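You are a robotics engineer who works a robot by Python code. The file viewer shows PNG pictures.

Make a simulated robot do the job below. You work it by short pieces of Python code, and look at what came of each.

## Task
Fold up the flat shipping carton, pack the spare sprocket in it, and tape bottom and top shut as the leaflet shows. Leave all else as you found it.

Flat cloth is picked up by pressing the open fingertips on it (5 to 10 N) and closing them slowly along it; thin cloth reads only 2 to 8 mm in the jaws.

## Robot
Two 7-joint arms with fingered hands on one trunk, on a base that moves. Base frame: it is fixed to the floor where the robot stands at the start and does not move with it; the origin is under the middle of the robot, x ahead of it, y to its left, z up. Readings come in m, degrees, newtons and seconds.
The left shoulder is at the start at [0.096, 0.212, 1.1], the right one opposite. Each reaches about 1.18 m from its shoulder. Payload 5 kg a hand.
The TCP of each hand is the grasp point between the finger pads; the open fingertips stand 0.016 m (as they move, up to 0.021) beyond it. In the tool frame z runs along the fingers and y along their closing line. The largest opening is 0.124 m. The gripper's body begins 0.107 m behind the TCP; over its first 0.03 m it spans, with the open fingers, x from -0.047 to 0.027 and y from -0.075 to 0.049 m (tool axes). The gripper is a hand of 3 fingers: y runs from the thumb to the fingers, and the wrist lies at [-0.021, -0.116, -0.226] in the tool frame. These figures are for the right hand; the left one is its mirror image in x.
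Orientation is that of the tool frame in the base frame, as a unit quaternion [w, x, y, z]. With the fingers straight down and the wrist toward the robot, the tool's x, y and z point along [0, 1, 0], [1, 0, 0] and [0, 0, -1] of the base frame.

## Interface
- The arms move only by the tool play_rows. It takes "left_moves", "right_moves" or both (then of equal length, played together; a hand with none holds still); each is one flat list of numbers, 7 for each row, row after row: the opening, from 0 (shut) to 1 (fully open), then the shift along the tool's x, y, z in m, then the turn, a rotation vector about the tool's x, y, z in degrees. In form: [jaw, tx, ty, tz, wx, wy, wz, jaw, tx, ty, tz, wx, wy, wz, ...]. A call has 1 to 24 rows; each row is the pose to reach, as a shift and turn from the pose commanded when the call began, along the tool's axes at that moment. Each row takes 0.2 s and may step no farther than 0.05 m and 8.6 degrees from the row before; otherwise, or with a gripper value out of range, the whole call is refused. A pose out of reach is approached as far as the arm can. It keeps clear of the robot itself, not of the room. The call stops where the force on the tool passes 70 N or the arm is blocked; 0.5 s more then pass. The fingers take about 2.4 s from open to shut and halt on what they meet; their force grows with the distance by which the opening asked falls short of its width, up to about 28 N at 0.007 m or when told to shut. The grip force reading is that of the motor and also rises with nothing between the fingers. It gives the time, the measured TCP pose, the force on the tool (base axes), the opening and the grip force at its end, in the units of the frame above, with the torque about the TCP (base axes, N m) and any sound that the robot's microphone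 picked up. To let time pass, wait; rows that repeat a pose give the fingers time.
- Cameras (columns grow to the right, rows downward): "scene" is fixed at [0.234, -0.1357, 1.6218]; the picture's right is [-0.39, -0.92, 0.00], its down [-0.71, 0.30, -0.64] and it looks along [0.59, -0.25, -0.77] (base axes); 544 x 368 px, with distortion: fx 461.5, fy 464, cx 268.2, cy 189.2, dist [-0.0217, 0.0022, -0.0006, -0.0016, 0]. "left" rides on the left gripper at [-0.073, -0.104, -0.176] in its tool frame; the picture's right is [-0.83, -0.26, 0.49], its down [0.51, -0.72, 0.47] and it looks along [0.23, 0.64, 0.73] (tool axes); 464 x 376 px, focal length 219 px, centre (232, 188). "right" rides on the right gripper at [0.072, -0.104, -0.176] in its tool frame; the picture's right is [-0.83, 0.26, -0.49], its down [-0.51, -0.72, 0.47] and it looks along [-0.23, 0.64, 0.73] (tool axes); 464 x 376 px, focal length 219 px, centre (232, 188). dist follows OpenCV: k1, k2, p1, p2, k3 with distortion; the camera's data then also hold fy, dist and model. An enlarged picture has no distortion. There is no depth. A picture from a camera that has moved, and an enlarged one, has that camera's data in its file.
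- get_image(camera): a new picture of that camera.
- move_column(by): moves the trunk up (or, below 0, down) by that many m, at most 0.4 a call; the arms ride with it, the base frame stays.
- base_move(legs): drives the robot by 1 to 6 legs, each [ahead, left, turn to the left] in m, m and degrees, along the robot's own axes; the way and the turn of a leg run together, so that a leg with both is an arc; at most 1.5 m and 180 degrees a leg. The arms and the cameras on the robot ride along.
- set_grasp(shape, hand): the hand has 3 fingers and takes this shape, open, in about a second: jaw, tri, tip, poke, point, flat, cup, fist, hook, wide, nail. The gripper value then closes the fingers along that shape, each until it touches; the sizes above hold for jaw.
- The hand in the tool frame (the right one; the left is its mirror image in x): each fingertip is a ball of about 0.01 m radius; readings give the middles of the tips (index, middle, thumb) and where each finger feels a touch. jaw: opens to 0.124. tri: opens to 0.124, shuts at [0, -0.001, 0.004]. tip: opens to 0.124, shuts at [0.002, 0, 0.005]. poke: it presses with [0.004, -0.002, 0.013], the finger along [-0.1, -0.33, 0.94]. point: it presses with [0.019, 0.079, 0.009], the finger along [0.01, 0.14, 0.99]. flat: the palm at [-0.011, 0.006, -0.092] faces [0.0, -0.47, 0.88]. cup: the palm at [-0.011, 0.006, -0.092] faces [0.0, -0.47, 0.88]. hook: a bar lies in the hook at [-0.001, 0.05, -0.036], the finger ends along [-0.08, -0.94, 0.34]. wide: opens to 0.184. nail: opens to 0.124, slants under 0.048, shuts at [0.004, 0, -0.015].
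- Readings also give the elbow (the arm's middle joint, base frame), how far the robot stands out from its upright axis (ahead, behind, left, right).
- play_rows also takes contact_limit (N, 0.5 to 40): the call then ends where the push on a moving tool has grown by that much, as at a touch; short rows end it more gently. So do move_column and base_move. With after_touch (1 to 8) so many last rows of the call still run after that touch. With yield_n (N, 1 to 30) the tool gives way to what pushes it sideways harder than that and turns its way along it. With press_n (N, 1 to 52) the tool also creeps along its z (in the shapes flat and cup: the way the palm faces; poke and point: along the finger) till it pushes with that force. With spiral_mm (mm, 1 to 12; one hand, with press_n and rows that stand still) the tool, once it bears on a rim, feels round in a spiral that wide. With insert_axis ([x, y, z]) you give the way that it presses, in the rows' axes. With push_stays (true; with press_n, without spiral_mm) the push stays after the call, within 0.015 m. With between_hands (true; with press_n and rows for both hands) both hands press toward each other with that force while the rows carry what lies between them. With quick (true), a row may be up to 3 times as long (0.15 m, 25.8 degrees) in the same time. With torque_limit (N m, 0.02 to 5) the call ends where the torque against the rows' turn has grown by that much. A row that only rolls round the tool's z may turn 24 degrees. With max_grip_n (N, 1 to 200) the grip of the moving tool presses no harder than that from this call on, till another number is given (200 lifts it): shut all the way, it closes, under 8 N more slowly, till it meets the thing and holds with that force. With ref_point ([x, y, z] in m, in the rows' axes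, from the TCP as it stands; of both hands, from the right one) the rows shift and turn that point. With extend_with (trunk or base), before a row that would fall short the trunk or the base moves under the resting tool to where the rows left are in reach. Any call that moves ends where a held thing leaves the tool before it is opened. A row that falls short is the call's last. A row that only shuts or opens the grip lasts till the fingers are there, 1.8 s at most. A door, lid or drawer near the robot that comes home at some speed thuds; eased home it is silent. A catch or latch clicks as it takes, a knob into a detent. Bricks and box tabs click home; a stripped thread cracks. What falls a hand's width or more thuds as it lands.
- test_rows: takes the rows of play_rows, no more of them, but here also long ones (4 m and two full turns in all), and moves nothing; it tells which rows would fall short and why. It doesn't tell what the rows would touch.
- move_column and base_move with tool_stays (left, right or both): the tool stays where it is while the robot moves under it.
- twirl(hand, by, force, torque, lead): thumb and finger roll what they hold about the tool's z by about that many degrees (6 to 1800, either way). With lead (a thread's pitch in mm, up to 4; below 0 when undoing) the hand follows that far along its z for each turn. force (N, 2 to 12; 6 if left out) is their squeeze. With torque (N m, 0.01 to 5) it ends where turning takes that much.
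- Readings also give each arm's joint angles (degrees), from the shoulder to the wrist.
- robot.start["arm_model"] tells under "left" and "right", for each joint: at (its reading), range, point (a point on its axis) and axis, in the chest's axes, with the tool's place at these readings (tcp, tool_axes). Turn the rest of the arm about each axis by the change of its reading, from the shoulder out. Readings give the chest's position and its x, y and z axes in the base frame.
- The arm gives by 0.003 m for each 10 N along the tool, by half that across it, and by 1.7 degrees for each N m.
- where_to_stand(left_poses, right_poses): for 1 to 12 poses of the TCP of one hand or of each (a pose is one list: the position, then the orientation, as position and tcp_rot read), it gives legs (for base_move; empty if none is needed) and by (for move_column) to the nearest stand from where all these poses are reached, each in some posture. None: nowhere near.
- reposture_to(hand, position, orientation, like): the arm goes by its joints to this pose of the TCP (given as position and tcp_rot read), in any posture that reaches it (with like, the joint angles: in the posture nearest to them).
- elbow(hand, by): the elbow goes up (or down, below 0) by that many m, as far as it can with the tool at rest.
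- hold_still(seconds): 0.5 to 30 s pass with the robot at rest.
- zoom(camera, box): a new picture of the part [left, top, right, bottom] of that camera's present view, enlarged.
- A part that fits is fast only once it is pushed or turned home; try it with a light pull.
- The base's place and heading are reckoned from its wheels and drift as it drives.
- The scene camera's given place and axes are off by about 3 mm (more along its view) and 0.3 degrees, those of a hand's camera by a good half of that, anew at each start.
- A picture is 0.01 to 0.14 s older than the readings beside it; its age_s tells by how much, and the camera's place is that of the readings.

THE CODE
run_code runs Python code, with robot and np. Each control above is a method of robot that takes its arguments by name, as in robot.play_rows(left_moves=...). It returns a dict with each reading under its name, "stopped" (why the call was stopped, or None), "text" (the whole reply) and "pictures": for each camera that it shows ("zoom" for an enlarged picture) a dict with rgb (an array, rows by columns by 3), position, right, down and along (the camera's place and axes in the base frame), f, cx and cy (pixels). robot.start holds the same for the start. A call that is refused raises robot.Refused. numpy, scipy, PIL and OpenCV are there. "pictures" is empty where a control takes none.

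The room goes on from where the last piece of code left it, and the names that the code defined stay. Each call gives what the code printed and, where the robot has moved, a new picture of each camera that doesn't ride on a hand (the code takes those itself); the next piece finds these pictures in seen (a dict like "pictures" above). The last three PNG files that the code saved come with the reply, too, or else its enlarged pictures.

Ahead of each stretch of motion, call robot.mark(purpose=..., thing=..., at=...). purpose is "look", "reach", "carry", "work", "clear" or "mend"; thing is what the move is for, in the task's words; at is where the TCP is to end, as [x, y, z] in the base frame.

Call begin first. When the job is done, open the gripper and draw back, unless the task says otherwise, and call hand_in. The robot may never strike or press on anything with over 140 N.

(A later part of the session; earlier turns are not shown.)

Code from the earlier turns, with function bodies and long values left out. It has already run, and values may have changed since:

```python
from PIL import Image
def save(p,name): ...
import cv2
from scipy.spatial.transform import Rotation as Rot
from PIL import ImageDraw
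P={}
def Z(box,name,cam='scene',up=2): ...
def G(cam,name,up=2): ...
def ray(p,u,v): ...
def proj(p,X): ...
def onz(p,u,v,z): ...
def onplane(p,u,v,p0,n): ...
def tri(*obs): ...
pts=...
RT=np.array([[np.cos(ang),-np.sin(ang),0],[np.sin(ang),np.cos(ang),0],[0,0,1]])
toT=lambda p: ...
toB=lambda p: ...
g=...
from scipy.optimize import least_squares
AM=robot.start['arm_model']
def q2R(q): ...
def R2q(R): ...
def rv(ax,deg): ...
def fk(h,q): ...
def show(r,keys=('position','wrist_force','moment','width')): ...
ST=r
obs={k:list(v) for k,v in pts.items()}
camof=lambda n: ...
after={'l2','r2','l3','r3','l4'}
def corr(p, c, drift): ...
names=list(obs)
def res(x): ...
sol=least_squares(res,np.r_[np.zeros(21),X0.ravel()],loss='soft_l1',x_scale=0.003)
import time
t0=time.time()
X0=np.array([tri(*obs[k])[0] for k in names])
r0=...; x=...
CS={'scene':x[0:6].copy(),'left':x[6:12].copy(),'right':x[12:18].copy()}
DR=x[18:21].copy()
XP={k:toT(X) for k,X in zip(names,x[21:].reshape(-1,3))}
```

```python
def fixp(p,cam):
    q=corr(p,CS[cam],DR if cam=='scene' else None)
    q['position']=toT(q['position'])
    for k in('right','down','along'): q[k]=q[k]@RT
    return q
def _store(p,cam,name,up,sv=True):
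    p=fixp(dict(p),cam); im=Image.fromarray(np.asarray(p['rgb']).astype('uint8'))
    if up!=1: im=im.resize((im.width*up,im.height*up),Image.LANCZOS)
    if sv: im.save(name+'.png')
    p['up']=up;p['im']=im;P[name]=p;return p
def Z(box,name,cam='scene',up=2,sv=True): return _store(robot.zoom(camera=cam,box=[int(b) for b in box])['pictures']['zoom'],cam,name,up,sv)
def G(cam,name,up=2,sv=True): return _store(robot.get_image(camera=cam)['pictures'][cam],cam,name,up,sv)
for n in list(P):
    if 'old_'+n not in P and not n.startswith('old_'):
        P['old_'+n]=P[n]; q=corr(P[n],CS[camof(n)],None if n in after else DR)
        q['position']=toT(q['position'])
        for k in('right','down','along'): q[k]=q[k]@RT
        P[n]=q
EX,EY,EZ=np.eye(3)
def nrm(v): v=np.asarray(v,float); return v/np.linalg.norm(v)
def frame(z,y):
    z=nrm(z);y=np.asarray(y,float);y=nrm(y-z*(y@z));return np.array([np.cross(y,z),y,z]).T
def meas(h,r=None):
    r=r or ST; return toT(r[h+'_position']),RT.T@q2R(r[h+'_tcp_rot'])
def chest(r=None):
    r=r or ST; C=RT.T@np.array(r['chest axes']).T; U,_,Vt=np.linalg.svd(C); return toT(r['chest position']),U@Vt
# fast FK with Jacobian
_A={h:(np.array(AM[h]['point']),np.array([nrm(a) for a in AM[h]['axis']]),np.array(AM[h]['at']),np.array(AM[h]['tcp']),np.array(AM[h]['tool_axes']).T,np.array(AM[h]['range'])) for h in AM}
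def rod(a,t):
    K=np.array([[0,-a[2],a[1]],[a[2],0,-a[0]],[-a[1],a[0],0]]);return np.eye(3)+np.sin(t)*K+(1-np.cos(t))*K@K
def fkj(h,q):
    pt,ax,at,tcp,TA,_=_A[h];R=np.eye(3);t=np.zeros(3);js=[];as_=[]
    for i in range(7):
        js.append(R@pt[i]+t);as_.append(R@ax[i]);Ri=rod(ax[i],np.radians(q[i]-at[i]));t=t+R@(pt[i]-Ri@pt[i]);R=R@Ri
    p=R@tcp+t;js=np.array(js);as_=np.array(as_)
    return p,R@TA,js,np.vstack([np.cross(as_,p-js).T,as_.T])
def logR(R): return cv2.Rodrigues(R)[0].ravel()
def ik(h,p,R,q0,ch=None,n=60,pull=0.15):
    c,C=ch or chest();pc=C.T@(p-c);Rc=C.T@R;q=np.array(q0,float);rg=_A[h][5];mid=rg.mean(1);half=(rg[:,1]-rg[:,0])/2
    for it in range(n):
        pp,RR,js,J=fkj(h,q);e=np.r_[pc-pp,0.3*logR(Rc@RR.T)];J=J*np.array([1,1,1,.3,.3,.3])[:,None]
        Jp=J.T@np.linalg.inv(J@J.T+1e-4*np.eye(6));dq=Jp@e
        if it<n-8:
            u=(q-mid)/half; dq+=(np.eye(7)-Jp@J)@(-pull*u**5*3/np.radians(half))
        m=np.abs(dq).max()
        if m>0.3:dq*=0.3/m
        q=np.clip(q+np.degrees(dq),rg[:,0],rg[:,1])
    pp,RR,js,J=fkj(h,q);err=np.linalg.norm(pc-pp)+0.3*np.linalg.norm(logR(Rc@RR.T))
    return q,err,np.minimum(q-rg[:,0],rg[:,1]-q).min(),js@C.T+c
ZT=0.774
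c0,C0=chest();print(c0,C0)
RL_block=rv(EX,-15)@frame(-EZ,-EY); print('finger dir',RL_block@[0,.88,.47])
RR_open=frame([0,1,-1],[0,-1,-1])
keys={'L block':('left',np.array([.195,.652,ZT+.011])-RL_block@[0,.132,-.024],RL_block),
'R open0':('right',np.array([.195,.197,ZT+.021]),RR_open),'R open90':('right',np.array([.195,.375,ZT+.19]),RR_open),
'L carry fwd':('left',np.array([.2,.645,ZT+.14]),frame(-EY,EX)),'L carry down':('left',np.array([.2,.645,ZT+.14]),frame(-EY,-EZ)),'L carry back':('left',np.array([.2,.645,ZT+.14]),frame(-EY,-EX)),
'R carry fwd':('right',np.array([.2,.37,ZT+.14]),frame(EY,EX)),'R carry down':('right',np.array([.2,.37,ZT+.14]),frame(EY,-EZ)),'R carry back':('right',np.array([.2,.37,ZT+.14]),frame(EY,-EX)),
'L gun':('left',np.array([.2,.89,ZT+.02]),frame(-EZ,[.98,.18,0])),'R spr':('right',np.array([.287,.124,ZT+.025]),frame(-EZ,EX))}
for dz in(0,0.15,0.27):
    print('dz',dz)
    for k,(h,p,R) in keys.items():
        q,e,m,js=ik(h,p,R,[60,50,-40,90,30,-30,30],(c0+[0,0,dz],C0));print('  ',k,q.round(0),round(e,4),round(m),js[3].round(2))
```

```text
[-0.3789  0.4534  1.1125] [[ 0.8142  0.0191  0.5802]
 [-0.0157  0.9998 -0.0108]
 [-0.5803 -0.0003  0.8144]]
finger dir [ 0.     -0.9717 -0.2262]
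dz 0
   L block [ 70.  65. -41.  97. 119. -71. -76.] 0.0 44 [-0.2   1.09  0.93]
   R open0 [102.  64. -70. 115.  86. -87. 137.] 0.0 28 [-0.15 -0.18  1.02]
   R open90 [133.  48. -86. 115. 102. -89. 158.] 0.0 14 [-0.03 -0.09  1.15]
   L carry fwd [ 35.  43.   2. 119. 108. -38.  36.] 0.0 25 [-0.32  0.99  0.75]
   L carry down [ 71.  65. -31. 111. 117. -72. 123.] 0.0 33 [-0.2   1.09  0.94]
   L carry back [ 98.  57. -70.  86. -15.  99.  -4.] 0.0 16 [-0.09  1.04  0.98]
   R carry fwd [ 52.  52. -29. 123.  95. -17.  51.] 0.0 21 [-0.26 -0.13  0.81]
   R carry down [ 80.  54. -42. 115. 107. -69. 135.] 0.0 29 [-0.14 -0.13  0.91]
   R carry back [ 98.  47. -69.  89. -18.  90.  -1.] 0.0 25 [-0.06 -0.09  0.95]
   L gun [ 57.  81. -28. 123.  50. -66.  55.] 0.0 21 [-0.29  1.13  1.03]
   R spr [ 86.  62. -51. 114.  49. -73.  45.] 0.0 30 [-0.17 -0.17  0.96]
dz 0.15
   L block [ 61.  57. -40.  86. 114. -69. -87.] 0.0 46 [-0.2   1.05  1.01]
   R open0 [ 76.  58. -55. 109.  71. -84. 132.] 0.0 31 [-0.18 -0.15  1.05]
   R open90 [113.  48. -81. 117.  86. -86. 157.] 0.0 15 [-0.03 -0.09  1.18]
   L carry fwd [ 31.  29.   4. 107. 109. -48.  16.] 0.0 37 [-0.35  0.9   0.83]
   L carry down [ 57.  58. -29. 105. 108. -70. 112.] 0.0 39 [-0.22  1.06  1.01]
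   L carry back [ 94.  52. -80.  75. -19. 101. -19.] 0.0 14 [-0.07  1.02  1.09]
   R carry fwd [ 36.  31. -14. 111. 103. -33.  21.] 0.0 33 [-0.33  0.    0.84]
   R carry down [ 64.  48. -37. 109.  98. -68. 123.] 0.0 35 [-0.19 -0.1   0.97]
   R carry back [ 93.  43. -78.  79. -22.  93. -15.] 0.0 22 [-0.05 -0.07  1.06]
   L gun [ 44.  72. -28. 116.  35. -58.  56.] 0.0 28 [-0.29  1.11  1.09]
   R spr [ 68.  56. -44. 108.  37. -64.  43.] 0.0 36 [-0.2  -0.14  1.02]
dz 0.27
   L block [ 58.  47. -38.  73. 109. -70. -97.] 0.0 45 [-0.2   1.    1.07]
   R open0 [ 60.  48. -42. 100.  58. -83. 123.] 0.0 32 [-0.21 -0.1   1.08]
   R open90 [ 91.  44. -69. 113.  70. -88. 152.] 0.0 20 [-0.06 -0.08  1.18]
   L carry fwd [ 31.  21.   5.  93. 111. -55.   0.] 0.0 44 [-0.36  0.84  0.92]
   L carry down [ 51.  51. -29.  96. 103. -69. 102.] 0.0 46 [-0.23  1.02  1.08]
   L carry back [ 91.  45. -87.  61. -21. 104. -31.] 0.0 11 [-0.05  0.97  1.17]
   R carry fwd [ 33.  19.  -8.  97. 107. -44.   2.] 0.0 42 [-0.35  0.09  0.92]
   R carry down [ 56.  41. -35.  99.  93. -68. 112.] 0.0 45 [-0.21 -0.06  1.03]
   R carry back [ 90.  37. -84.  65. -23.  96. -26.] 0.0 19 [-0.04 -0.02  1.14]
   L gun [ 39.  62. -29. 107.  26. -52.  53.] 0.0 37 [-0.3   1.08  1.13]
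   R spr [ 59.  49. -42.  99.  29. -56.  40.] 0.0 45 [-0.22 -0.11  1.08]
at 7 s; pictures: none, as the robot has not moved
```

```python
CMD={}
def sync(h=None):
    for k in ([h] if h else ['left','right']): CMD[k]=meas(k)
def upd(r):
    global ST; ST=dict(ST); ST.update({k:v for k,v in r.items() if k!='pictures'}); return r
def mark(purpose,thing,at): robot.mark(purpose=purpose,thing=thing,at=[float(a) for a in toB(at)])
STD={'stopped','text','time','pictures','trunk travel left (down, up)','robot x, y, heading','stands out','chest position','chest axes'}|{h+'_'+k for h in('left','right') for k in('position','tcp_rot','wrist_force','moment','width','gripper_force','shape','fingertips','joint angles','elbow')}
def show(r,hands=('left','right')):
    print('t',r.get('time'),'stopped:',r.get('stopped'),{k:v for k,v in r.items() if k not in STD})
    for h in hands:
        if h+'_position' in r:
            p,R=meas(h,r); d=''
            if h in CMD: d='dev %s %s'%(((p-CMD[h][0])*1000).round(1),np.degrees(logR(R@CMD[h][1].T)).round(1))
            print(' ',h,p,d,'F',(np.array(r[h+'_wrist_force'])@RT).round(1),'M',(np.array(r[h+'_moment'])@RT).round(2),'w',r[h+'_width'],'g',r[h+'_gripper_force'],'q',np.round(r[h+'_joint angles']).astype(int))
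mark('reach','flat shipping carton',meas('left')[0])
r=upd(robot.move_column(by=0.2,tool_stays='both'));sync();show(r);print(chest(),r['trunk travel left (down, up)'])
```

```text
t 11.2 stopped: None {}
  left [0.1365 0.3666 0.9206] dev [0. 0. 0.] [0. 0. 0.] F [-1.   0.2 -0.7] M [ 0.02 -0.01 -0.03] w 0.1239 g 0.1 q [ 87  26 -86 120  31 -95  89]
  right [-0.0729 -0.0594  0.8975] dev [0. 0. 0.] [0. 0. 0.] F [ 0.2  0.5 -0.3] M [0.01 0.02 0.01] w 0.1236 g 0.1 q [ 50 111 -73 134  19 -24  78]
(array([-0.4223,  0.4533,  1.3075]), array([[ 0.9331,  0.0188,  0.3591],
       [-0.0175,  0.9998, -0.0068],
       [-0.3592,  0.    ,  0.9333]])) [-0.489, 0.074]
at 11 s; pictures: scene
```

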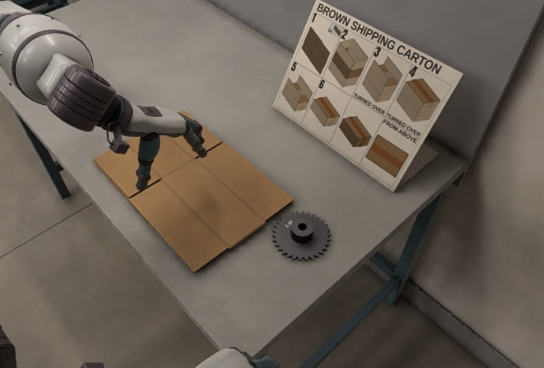

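```python
from scipy.interpolate import PchipInterpolator,CubicHermiteSpline
JAW={'left':1.0,'right':1.0}
def expR(v): return cv2.Rodrigues(np.asarray(v,float))[0]
def plan(L=None,R=None,v=0.035,w=6.5,dj=0.09,nmin=2):
    W={h:[(CMD[h][0],CMD[h][1],JAW[h])]+[tuple(x) for x in ws] for h,ws in(('left',L),('right',R)) if ws}
    for h in W:
        for i in range(1,len(W[h])):
            x=list(W[h][i])+[None]*(3-len(W[h][i]));W[h][i]=tuple(W[h][i-1][k] if x[k] is None else (np.asarray(x[k],float) if k<2 else x[k]) for k in range(3))
    m=max(len(x) for x in W.values())
    for h in W: W[h]+= [W[h][-1]]*(m-len(W[h]))
    d=[max(max(np.linalg.norm(W[h][i+1][0]-W[h][i][0])/v,np.degrees(np.linalg.norm(logR(W[h][i+1][1]@W[h][i][1].T)))/w,abs(W[h][i+1][2]-W[h][i][2])/dj,0.3) for h in W) for i in range(m-1)]
    s=np.r_[0,np.cumsum(d)];n=max(nmin,int(np.ceil(s[-1]+1.5)))
    for tr in range(60):
        a=min(2.0,n/2);t=np.arange(1,n+1.);vv=1/(n-a)
        u=np.where(t<a,vv*t*t/(2*a),np.where(t>n-a,1-vv*(n-t)**2/(2*a),vv*(t-a/2)))*s[-1]
        out={};ok=True
        for h in W:
            pp=PchipInterpolator(s,np.array([x[0] for x in W[h]]))(u);jj=np.interp(u,s,[x[2] for x in W[h]]);rows=[]
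            for k in range(n):
                i=min(m-2,np.searchsorted(s,u[k],side='right')-1);f=(u[k]-s[i])/(s[i+1]-s[i])
                rows.append((pp[k],expR(f*logR(W[h][i+1][1]@W[h][i][1].T))@W[h][i][1],float(jj[k])))
            out[h]=rows;pr=[W[h][0]]+rows
            ok&=all(np.linalg.norm(a_[0]-b_[0])<0.0485 and np.degrees(np.linalg.norm(logR(a_[1]@b_[1].T)))<8.4 for a_,b_ in zip(pr,pr[1:]))
        if ok: return out
        n+=1
    raise RuntimeError('plan')
def rel(rows,base):
    p0,R0=base;o=[]
    for p,R,j in rows: o+=[float(np.clip(j,0,1)),*map(float,R0.T@(p-p0)),*map(float,np.degrees(Rot.from_matrix(R0.T@R).as_rotvec()))]
    return o
LOG=[]
def play(rows,quiet=False,**kw):
    n=max(len(x) for x in rows.values());nc=int(np.ceil(n/24));b=np.linspace(0,n,nc+1).round().astype(int)
    for i0,i1 in zip(b,b[1:]):
        r=upd(robot.play_rows(**{h+'_moves':rel(x[i0:i1],CMD[h]) for h,x in rows.items()},**kw));LOG.append(r['text'])
        extra={k for k in r if k not in STD}
        bad=r['stopped'] is not None or any('short' in k for k in extra)
        for h,x in rows.items():
            JAW[h]=x[i1-1][2]
            if bad or 'press_n' in kw or 'yield_n' in kw: sync(h)
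            else: CMD[h]=(x[i1-1][0],x[i1-1][1])
        if bad: break
    if not quiet: show(r,list(rows))
    return r
def test(rows):
    n=max(len(x) for x in rows.values());idx=np.unique(np.linspace(0,n-1,min(n,24)).round().astype(int))
    r=robot.test_rows(**{h+'_moves':rel([x[i] for i in idx],CMD[h]) for h,x in rows.items()});print('test',n,'rows:',r['text']);return r
def go(L=None,R=None,v=0.035,w=6.5,dj=0.09,nmin=2,**kw): return play(plan(L,R,v,w,dj,nmin),**kw)
def tips(h,r=None):
    r=r or ST;p,R=meas(h,r);return np.array(r[h+'_fingertips'])@R.T+p
mark('reach','flat shipping carton',meas('left')[0])
r=upd(robot.set_grasp(shape='flat',hand='left'));show(r);print(r['left_fingertips'])
Z([60,60,260,220],'s')
```

```text
t 12.1 stopped: None {}
  left [0.1373 0.3667 0.921 ] dev [0.8 0.1 0.4] [-0.  -0.1  0.1] F [0.3 0.2 0.3] M [ 0.01 -0.01 -0.01] w 0.0 g 0.0 q [ 87  26 -86 120  31 -95  89]
  right [-0.0722 -0.0597  0.8975] dev [ 0.7 -0.4  0. ] [-0.  -0.1  0. ] F [ 0.6  0.3 -0.3] M [-0.02  0.01 -0.01] w 0.1236 g 0.1 q [ 50 112 -73 134  19 -24  78]
[[-0.016, 0.1151, -0.0255], [0.0155, 0.1278, -0.0196], [-0.0607, 0.0633, -0.0559]]
at 12 s; pictures: scene, s.png
```

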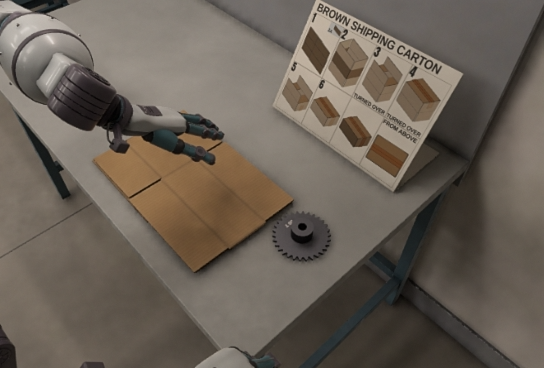

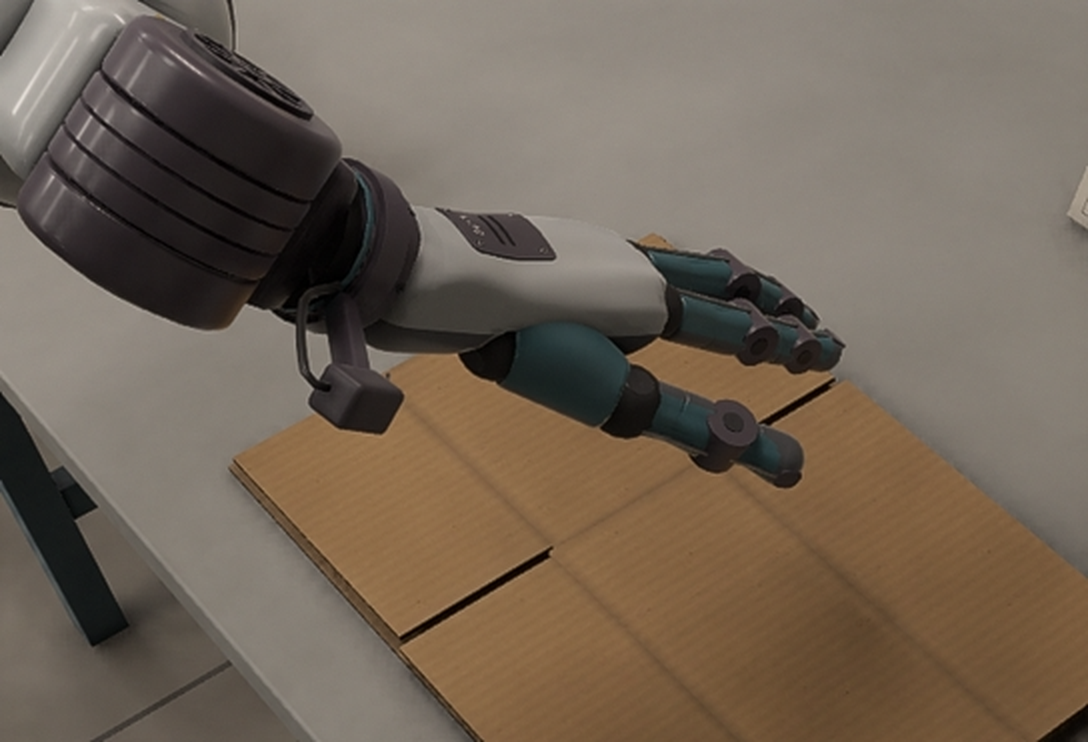

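```python
FT={'left':np.array(ST['left_fingertips'])};FT['right']=FT['left']*[-1,1,1]
def align(a1,b1,a2,b2):
    # rotation taking a1->a2 exactly and b1->b2 as near as can be
    return frame(a2,b2)@frame(a1,b1).T
def flatR(h,across,fdir): return align(FT[h][1]-FT[h][0],[0,.88,.47],across,fdir)
FM={h:FT[h][:2].mean(0) for h in FT}
RLb=flatR('left',EX,[0,-np.cos(np.radians(42)),-np.sin(np.radians(42))])
pLb=lambda tip:np.array(tip)-RLb@FM['left']
RRo=frame([0,np.cos(np.radians(47)),-np.sin(np.radians(47))],[0,-1,-1])
fR=np.array([-0.004,0.01,0.005]);pRo=lambda tip:np.array(tip)-RRo@fR
L=[(pLb([.197,.66,ZT+.10]),RLb),(pLb([.197,.662,ZT+.025]),RLb)]
R=[(pRo([.19,.165,ZT+.10]),RRo,0.0),(pRo([.19,.172,ZT+.03]),RRo,0.0)]
rows=plan(L,R);t=test(rows)
print(RLb@FT['left'].T+pLb([.197,.662,ZT+.025])[:,None])
```

```text
test 19 rows: every row is in reach
left fingertips at the last pose, as now bent (base frame): [[1.206, -0.147, 0.801], [1.217, -0.179, 0.8], [1.207, -0.077, 0.827]]
right fingertips at the last pose, as now bent (base frame): [[0.71, -0.349, 0.764], [0.701, -0.326, 0.763], [0.804, -0.306, 0.863]]
[[0.1798 0.2142 0.1146]
 [0.662  0.662  0.687 ]
 [0.799  0.799  0.8262]]
at 12 s; pictures: scene
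```

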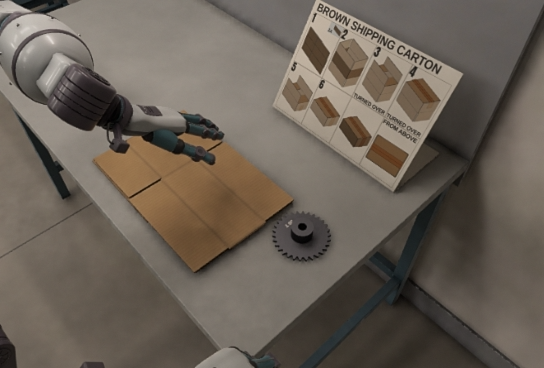

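```python
mark('reach','flat shipping carton',R[-1][0])
r=play(rows);print(tips('left'),tips('right'))
G('left','l');G('right','r');Z([180,150,360,290],'s')
```

```text
t 16.4 stopped: None {"left joints allow a turn about the tool's z of": [190.0, -160.0], "right joints allow a turn about the tool's z of": [60.0, -80.0]}
  left [0.1556 0.7794 0.8024] dev [-0.8  0.7  2.1] [ 0.  -0.   0.2] F [-0.1 -0.8  0.6] M [-0.03  0.    0.01] w 0.1189 g 0.1 q [ 90  70 -98 111  70 -38 -26]
  right [0.1972 0.1759 0.8174] dev [3.2 0.  2.9] [ 0.3 -0.2  0. ] F [ 0.3 -0.1  0.5] M [-0.03 -0.06  0.02] w 0.0 g 27.7 q [ 57  51 -45 100  64 -89 124]
[[0.1796 0.6583 0.8043]
 [0.2139 0.6583 0.8047]
 [0.1256 0.684  0.8321]] [[0.2057 0.1758 0.8109]
 [0.1825 0.1753 0.8116]
 [0.1966 0.1829 0.8201]]
at 16 s; pictures: scene, l.png, r.png, s.png
```

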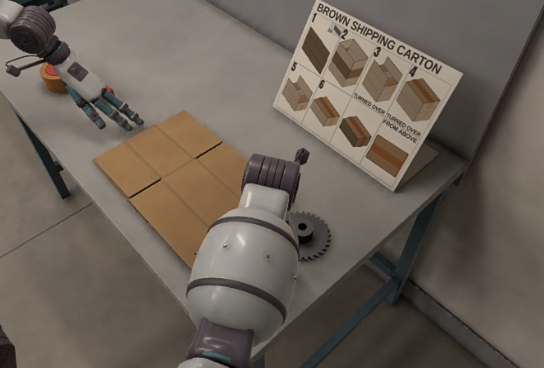

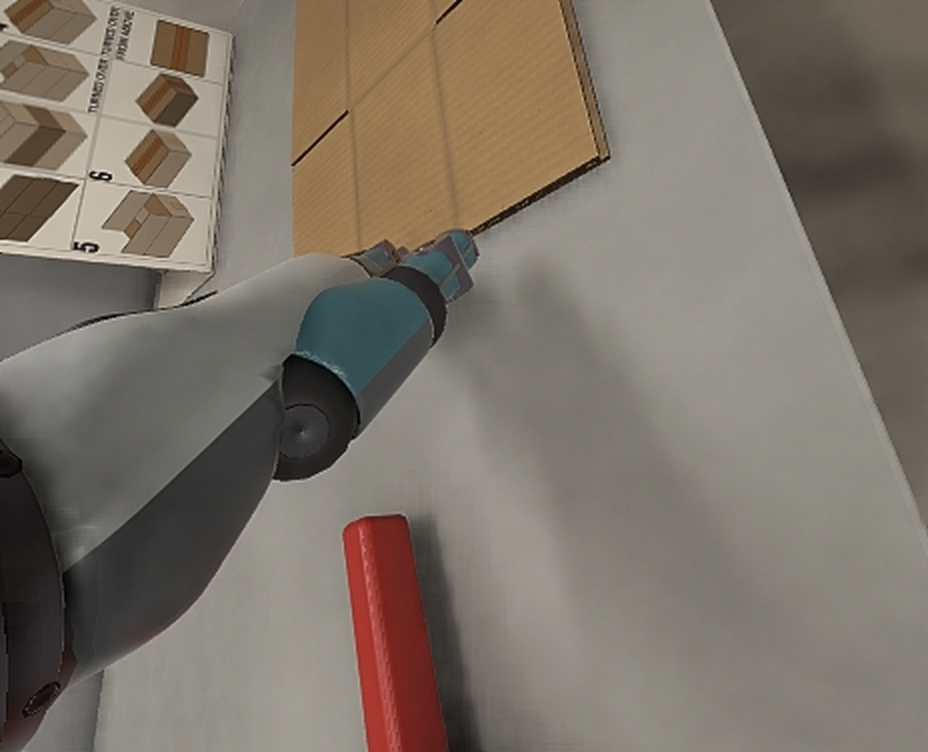

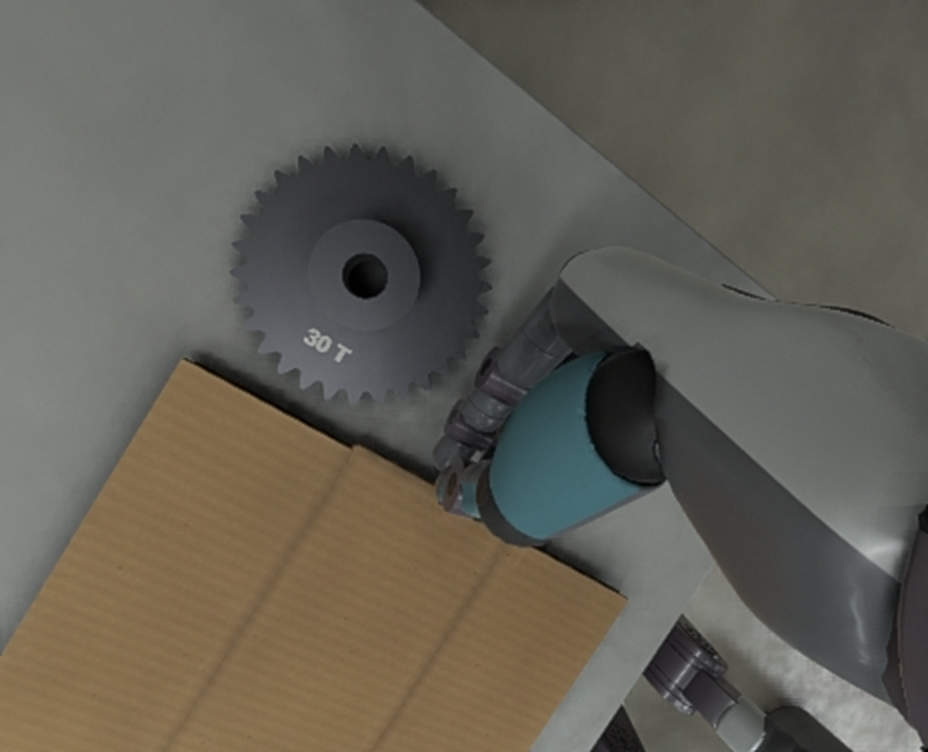

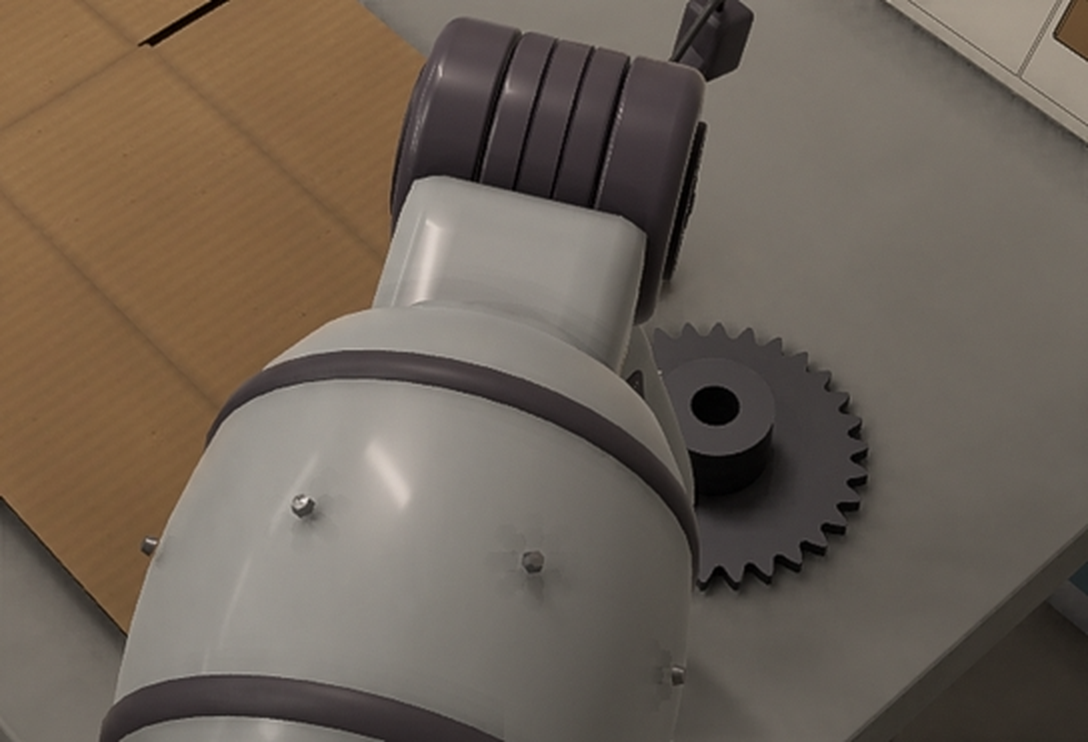

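```python
def now():
    r=robot.get_image(camera='scene')
    if 'left_position' in r: upd(r)
    return r
r=now();print(r['text'][:600]);print(ST['left_fingertips'],ST['right_fingertips'])
for n,(u,v) in {'far-right':(186,358),'R crease far':(357,445),'near-right':(627,598)}.items(): print(n,onz('r',u,v,0.7885))
print('hub',onz('r',364,275,0.8117))
sync()
mark('reach','flat shipping carton',CMD['left'][0]-[0,0,.02])
r=go(L=[(CMD['left'][0]+[0,0.002,-.028],)],v=0.003,contact_limit=2.0);print(tips('left'))
```

```text
taken
[[-0.0164, 0.1187, -0.0297], [0.015, 0.1314, -0.0243], [-0.0504, 0.0701, -0.0585]] [[0.0084, 0.0046, 0.0047], [-0.0148, 0.0044, 0.0037], [-0.0006, -0.0069, 0.0028]]
far-right [0.3388 0.2028 0.7885]
R crease far [0.2478 0.2013 0.7885]
near-right [0.0542 0.2069 0.7885]
hub [0.2871 0.1249 0.8117]
t 18.4 stopped: stopped in row 8 (left hand): the force on the tool changed by as much as was asked; the commanded pose now lies on the row's line, as far along as the tool got {'left_touch': [None, [0.014, 0.1332, -0.0157], None], "left joints allow a turn about the tool's z of": [190.0, -140.0], 'stopped in row 8 (left hand)': "the force on the tool changed by as much as was asked; the commanded pose now lies on the row's line, as far along as the tool got"}
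  left [0.157  0.7801 0.7863] dev [0. 0. 0.] [0. 0. 0.] F [-0.8 -0.4  0.6] M [-0.14 -0.06  0.01] w 0.1189 g 0.0 q [  90   69 -100  109   69  -35  -26]
[[0.1805 0.659  0.789 ]
 [0.2153 0.658  0.7891]
 [0.1266 0.6851 0.8166]]
at 18 s; pictures: scene
```

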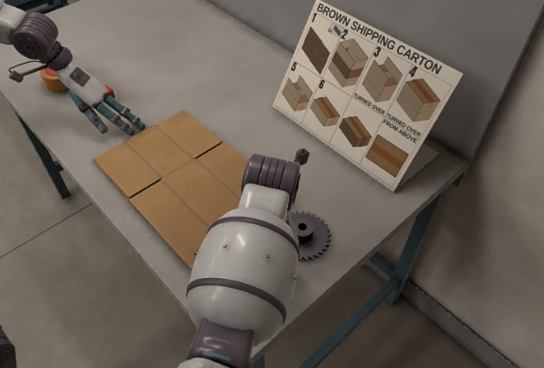

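```python
def touches(h,r):
    p,R=meas(h,r);return [None if t is None else (R@np.array(t)+p).round(4).tolist() for t in r.get(h+'_touch',[])]
print(touches('left',r))
mark('reach','flat shipping carton',CMD['right'][0]+[0,.008,-.025])
r=go(R=[(CMD['right'][0]+[0.001,0.006,-.012],None,0.02),(CMD['right'][0]+[0.001,0.008,-.032],None,0.02)],v=0.003,contact_limit=2.0);print(tips('right'),touches('right',r),r['right_fingertips'])
Z([170,170,290,290],'r','right');Z([90,90,170,160],'s')
```

```text
[None, [0.216, 0.659, 0.7808], None]
t 20.6 stopped: stopped in row 8 (right hand): the force on the tool changed by as much as was asked; the commanded pose now lies on the row's line, as far along as the tool got {'left_touch': [None, [0.0138, 0.1318, -0.0151], None], 'right_touch': [None, [-0.016, 0.0332, 0.0013], None], "right joints allow a turn about the tool's z of": [60.0, -80.0], 'stopped in row 8 (right hand)': "the force on the tool changed by as much as was asked; the commanded pose now lies on the row's line, as far along as the tool got"}
  right [0.1973 0.1832 0.8033] dev [0. 0. 0.] [0. 0. 0.] F [0.2 2.4 4.2] M [-0.07  0.07 -0.07] w 0.0006 g 0.0 q [ 56  50 -46  99  63 -88 124]
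[[0.2052 0.1788 0.7919]
 [0.1814 0.1796 0.7955]
 [0.1962 0.1938 0.8077]] [None, [0.1814, 0.1599, 0.7796], None] [[0.0079, 0.011, 0.0053], [-0.0159, 0.0079, 0.0032], [-0.0011, -0.0107, 0.004]]
at 21 s; pictures: scene, r.png, s.png
```

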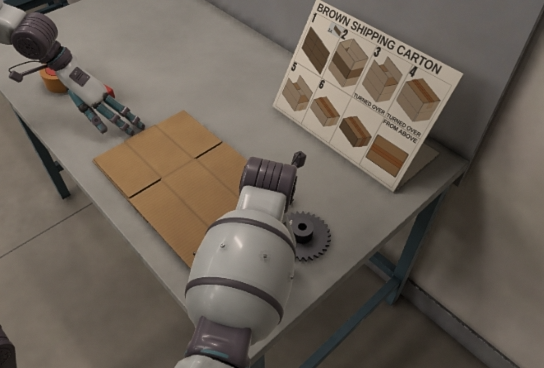

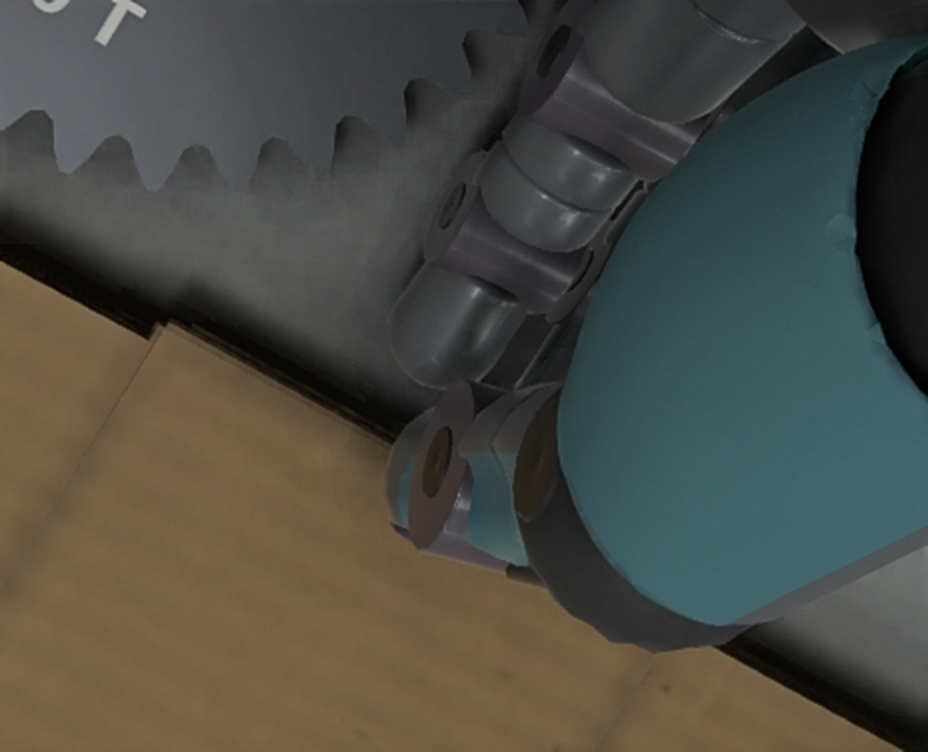

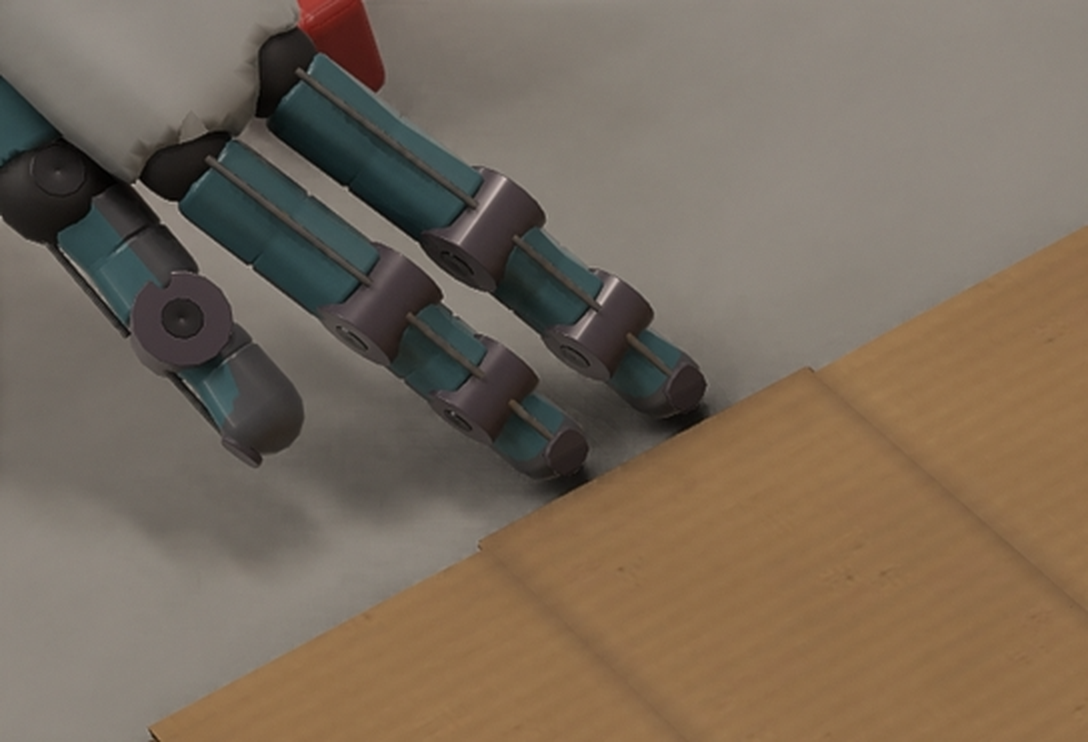

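```python
def draw(name,X,out=None,col='red',r=3,lines=None):
    im=P[name]['im'].copy();d=ImageDraw.Draw(im)
    for u,v in np.atleast_2d(proj(name,X)): d.ellipse([u-r,v-r,u+r,v+r],outline=col,width=2)
    if lines is not None:
        U=np.atleast_2d(proj(name,X))
        for a,b in lines: d.line([*U[a],*U[b]],fill=col,width=1)
    im.save((out or name)+'.png')
RAW={n:P['old_'+n] for n in('s0','s1','sg','l0','l1','lg','r0','r1','l2','l3','l4','r2','r3')}
def rawZ(box,cam,up=2):
    p=dict(robot.zoom(camera=cam,box=box)['pictures']['zoom']);p['up']=up;return p
RAW['s5']=rawZ([90,90,170,160],'scene');RAW['r5']=rawZ([170,170,290,290],'right')
obs['L crease near']+=[('s5',478,545)];obs['L crease far']+=[('s5',810,367)];obs['near-left']+=[('s5',148,729)]
obs['R crease far']+=[('r5',168,322)]
after|={'r5'}
TL=toB(tips('left'))
def res(x):
    cs={'scene':x[0:6],'left':x[6:12],'right':x[12:18]};dr=x[18:21];X=x[21:].reshape(-1,3);out=[]
    cache={n:corr(RAW[n],cs[camof(n)],None if n in after else dr) for n in RAW}
    for k,Xk in zip(names,X):
        for n,u,v in obs[k]: out+=list((proj(cache[n],Xk)-[u,v])/2.0)
    out+=list(x[0:3]/[.003,.003,.005])+list(x[3:6]/.005)+list(x[6:9]/.002)+list(x[9:12]/.003)+list(x[12:15]/.002)+list(x[15:18]/.003)
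    out+=list((proj(cache['s5'],TL)-[[553,447],[671,388],[265,412]]).ravel()/5)
    D=dict(zip(names,X));out+=[(D['table corner'][2]-.779)/.001,(D['plate corner'][2]-.783)/.001]
    return np.array(out)
for it in range(5):
    r0=res(x);J=np.array([(res(x+1e-5*e)-r0)/1e-5 for e in np.eye(len(x))]).T
    w=1/np.sqrt(np.maximum(1,np.abs(r0)/1.5));x=x-np.linalg.lstsq(J*w[:,None],r0*w,rcond=None)[0]
print(np.sqrt(np.mean(r0**2)),r0[-8:]);print(x[:18].reshape(3,6),x[18:21])
CS={'scene':x[0:6].copy(),'left':x[6:12].copy(),'right':x[12:18].copy()};DR=x[18:21].copy()
XP={k:toT(X) for k,X in zip(names,x[21:].reshape(-1,3))}
for k in names: print(k,XP[k])
Z([90,90,170,160],'s');draw('s',tips('left'),r=30)
ZT=0.780
```

```text
0.638640916031053 [-1.3672  0.0416 -1.1916 -0.974   0.8873  0.1922 -0.868  -0.0929]
[[ 0.0004  0.0002 -0.0057  0.0029 -0.0011  0.0017]
 [-0.0012 -0.0011 -0.0056 -0.0025 -0.003  -0.0017]
 [ 0.0002 -0.0004 -0.0018 -0.0016 -0.003  -0.0006]] [0.0003 0.0003 0.002 ]
near-right [0.0542 0.205  0.7929]
far-right [0.3375 0.2031 0.7926]
near-left [0.0605 0.6436 0.7849]
far-left [0.3374 0.6385 0.7871]
slit near [0.1485 0.465  0.792 ]
slit far [0.2465 0.4633 0.7928]
R crease near [0.1444 0.2011 0.7926]
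R crease far [0.2471 0.2001 0.7926]
L crease near [0.15   0.6408 0.789 ]
L crease far [0.2471 0.6441 0.7853]
slit near end L [0.0591 0.4644 0.7954]
slit near end R [0.0549 0.4591 0.7943]
slit far end L [0.3355 0.4644 0.7927]
slit far end R [0.3395 0.4598 0.7922]
hub [0.2852 0.1252 0.8158]
table corner [-0.0017 -0.0005  0.7781]
leaf TL [0.6829 0.4877 1.0452]
leaf BR [0.5367 0.0633 0.7829]
roller top [0.1955 1.102  0.8349]
hub top [0.1543 0.9862 0.838 ]
plate corner [0.1531 0.9078 0.7829]
blade tip [0.1724 1.0844 0.8353]
blade root [0.1827 1.0777 0.8352]
handle end centre [0.2157 0.8089 0.8066]
handle end top near [0.2069 0.8076 0.8206]
handle end top far [0.2237 0.8119 0.8219]
handle root top near [0.1834 0.9251 0.8252]
handle root top far [0.1991 0.9286 0.8254]
handle end bot near [0.2053 0.805  0.7934]
at 21 s; pictures: s.png
```

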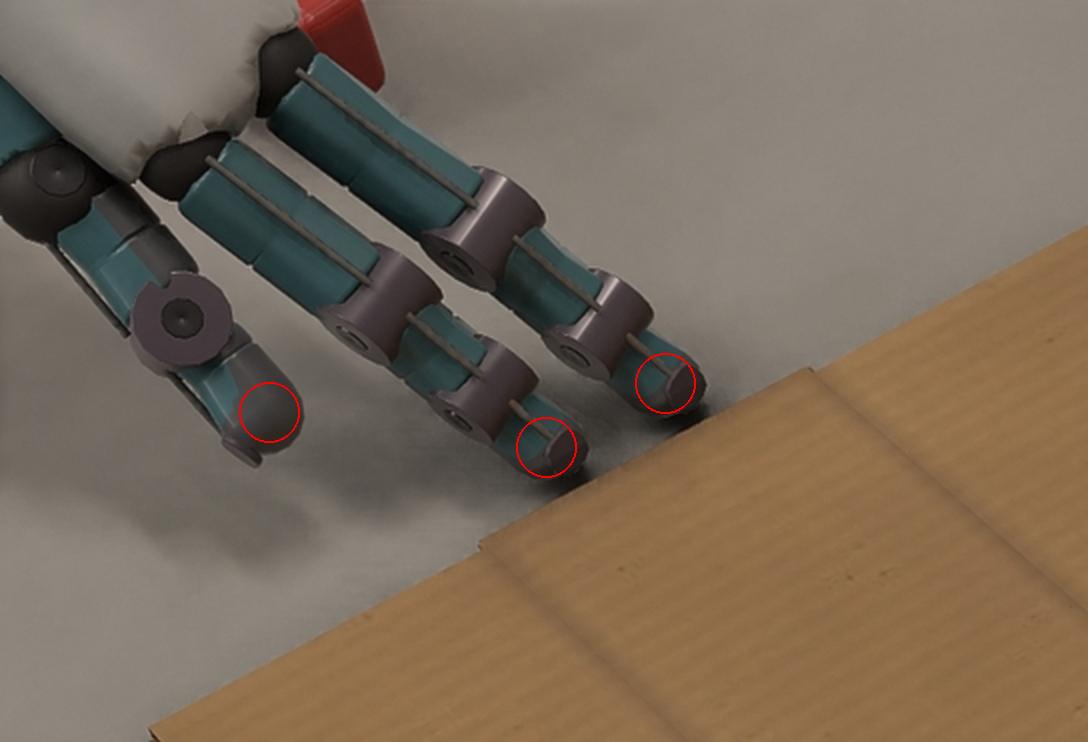

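```python
def RRt(a): return frame([0,np.cos(np.radians(a)),-np.sin(np.radians(a))],[0,-1,-1])
fR=np.array([-0.004,0.0125,0.005]);pR=lambda tip,a:np.array(tip)-RRt(a)@fR
mark('reach','flat shipping carton',pR([.195,.19,.791],57))
r=go(L=[(CMD['left'][0]+[0,-.0055,.0004],)],R=[(pR([.196,.184,.7912],57),RRt(57),0.04)],w=4)
print(tips('left'),tips('right'),touches('left',r),touches('right',r))
mark('work','flat shipping carton',pR([.195,.195,.791],57))
r=go(R=[(pR([.196,.198,.7912],57),)],v=0.002,contact_limit=4.0)
print(tips('left'),tips('right'),touches('left',r),touches('right',r));show(r)
Z([170,170,290,290],'r','right');Z([90,90,170,160],'s')
```

```text
t 22.1 stopped: None {'right_touch': [None, [-0.0148, 0.0388, 0.0032], None], "left joints allow a turn about the tool's z of": [190.0, -140.0], "right joints allow a turn about the tool's z of": [60.0, -90.0]}
  left [0.1555 0.7735 0.7859] dev [-1.5 -1.2 -0.8] [ 0.1 -0.1  0.1] F [ 0.4 -0.3  0.3] M [-0.01  0.   -0.02] w 0.1189 g 0.0 q [  90   69 -100  110   68  -36  -25]
  right [0.2    0.1917 0.8033] dev [ 0.  -0.   1.1] [-0.4  0.  -0.3] F [-1.9 -0.6  5.1] M [-0.17  0.11 -0.1 ] w 0.0047 g 0.0 q [ 60  47 -51 101  55 -96 130]
[[0.1792 0.6523 0.7885]
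 [0.2135 0.6518 0.7892]
 [0.1252 0.6783 0.816 ]] [[0.2083 0.1841 0.7922]
 [0.1844 0.182  0.7903]
 [0.1999 0.205  0.8072]] [] [None, [0.1851, 0.1608, 0.7797], None]
t 24.4 stopped: None {'left_touch': [[-0.0226, 0.127, -0.0275], [0.013, 0.1303, -0.0131], None], 'right_touch': [[0.0072, 0.0063, 0.0109], [-0.0156, 0.0359, 0.0028], None], "right joints allow a turn about the tool's z of": [50.0, -100.0]}
  right [0.201  0.2029 0.802 ] dev [ 1.  -2.8 -0.2] [-0.3 -0.2 -0.1] F [-0.2 -2.8  2. ] M [-0.1   0.05  0.  ] w 0.0038 g 0.1 q [ 60  46 -51 101  54 -97 131]
[[0.1807 0.6542 0.7915]
 [0.2146 0.6563 0.7893]
 [0.1268 0.6784 0.8189]] [[0.2094 0.1953 0.7909]
 [0.186  0.1951 0.7911]
 [0.2008 0.2162 0.8059]] [[0.1787, 0.6434, 0.7864], [0.2149, 0.6556, 0.7811], None] [[0.2083, 0.2035, 0.7895], [0.1855, 0.1743, 0.7802], None]
t 24.4 stopped: None {'left_touch': [[-0.0226, 0.127, -0.0275], [0.013, 0.1303, -0.0131], None], 'right_touch': [[0.0072, 0.0063, 0.0109], [-0.0156, 0.0359, 0.0028], None], "right joints allow a turn about the tool's z of": [50.0, -100.0]}
  left [0.1569 0.7735 0.7885] dev [-0.1 -1.1  1.8] [-0.1 -0.1  0.2] F [0.2 1.2 1.2] M [-0.18 -0.12  0.03] w 0.1189 g 0.1 q [  90   69 -100  110   69  -35  -25]
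  right [0.201  0.2029 0.802 ] dev [ 1.  -2.8 -0.2] [-0.3 -0.2 -0.1] F [-0.2 -2.8  2. ] M [-0.1   0.05  0.  ] w 0.0038 g 0.1 q [ 60  46 -51 101  54 -97 131]
at 24 s; pictures: scene, r.png, s.png
```

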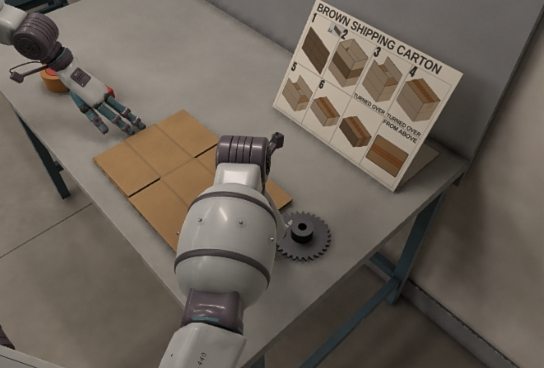

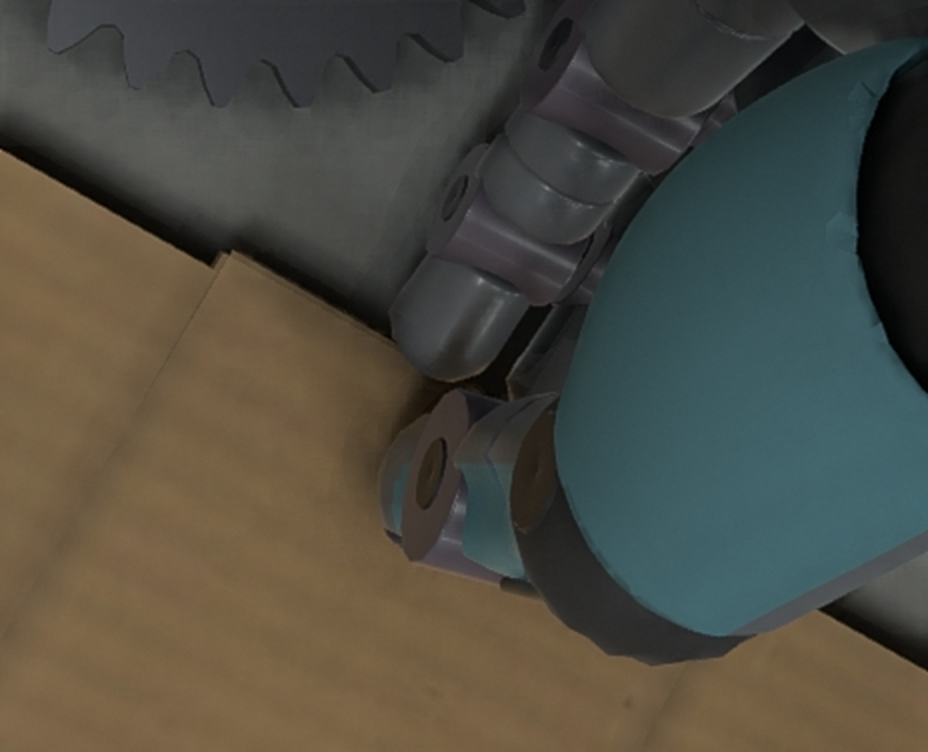

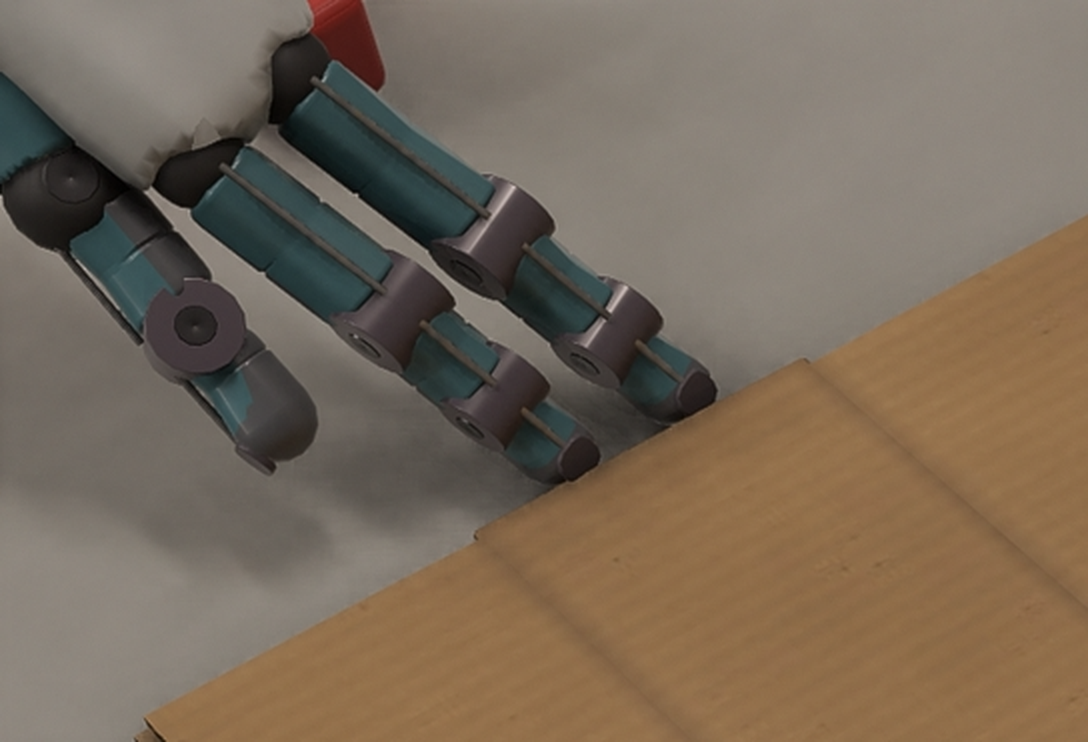

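```python
Wd=0.178;Ln=0.263
def arc(th,pre=0.006,bias=0.0):
    t=np.radians(th);a=np.interp(th,[2,30,90,125],[57,45,42,42])
    tip=np.array([.196,0.382-Wd*np.cos(t)-0.009+pre,0.785+Wd*np.sin(t)+bias])
    return (pR(tip,a),RRt(a),float(np.interp(th,[2,20],[.04,.03])))
mark('work','flat shipping carton',arc(18)[0])
pl=CMD['left'][0]+[0,-.001,-.003]
r=go(L=[(pl,)],R=[arc(2.5),arc(6),arc(12),arc(18)],v=0.005,w=2,contact_limit=25)
print(tips('left'),tips('right'),touches('left',r),touches('right',r))
G('right','r');G('left','l')
```

```text
t 27.4 stopped: None {'left_touch': [[-0.021, 0.1262, -0.0279], [0.0118, 0.138, -0.0216], None], 'right_touch': [[0.0084, 0.006, 0.0111], [-0.0171, 0.007, 0.0118], None], "left joints allow a turn about the tool's z of": [190.0, -140.0], "right joints allow a turn about the tool's z of": [50.0, -90.0]}
  left [0.1581 0.7758 0.7844] dev [1.1 2.2 0.7] [-0.4 -0.2  0.6] F [-0.8 10.3  4. ] M [-0.45 -0.1   0.21] w 0.0001 g 0.0 q [  89   69 -100  109   69  -35  -25]
  right [0.2006 0.2103 0.851 ] dev [ 0.6 -5.8 -0.9] [-0.4  0.   0.1] F [  0.1 -11.4   1.9] M [-0.16 -0.02  0.04] w 0.0025 g 0.1 q [ 60  48 -47 103  62 -96 130]
[[0.183  0.6555 0.7872]
 [0.2174 0.6563 0.7884]
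 [0.1286 0.6807 0.8154]] [[0.2087 0.205  0.8399]
 [0.1847 0.205  0.84  ]
 [0.2004 0.2231 0.8564]] [[0.1818, 0.647, 0.784], [0.2172, 0.6487, 0.7842], None] [[0.209, 0.2127, 0.8386], [0.1835, 0.2124, 0.8375], None]
at 27 s; pictures: scene, r.png, l.png
```

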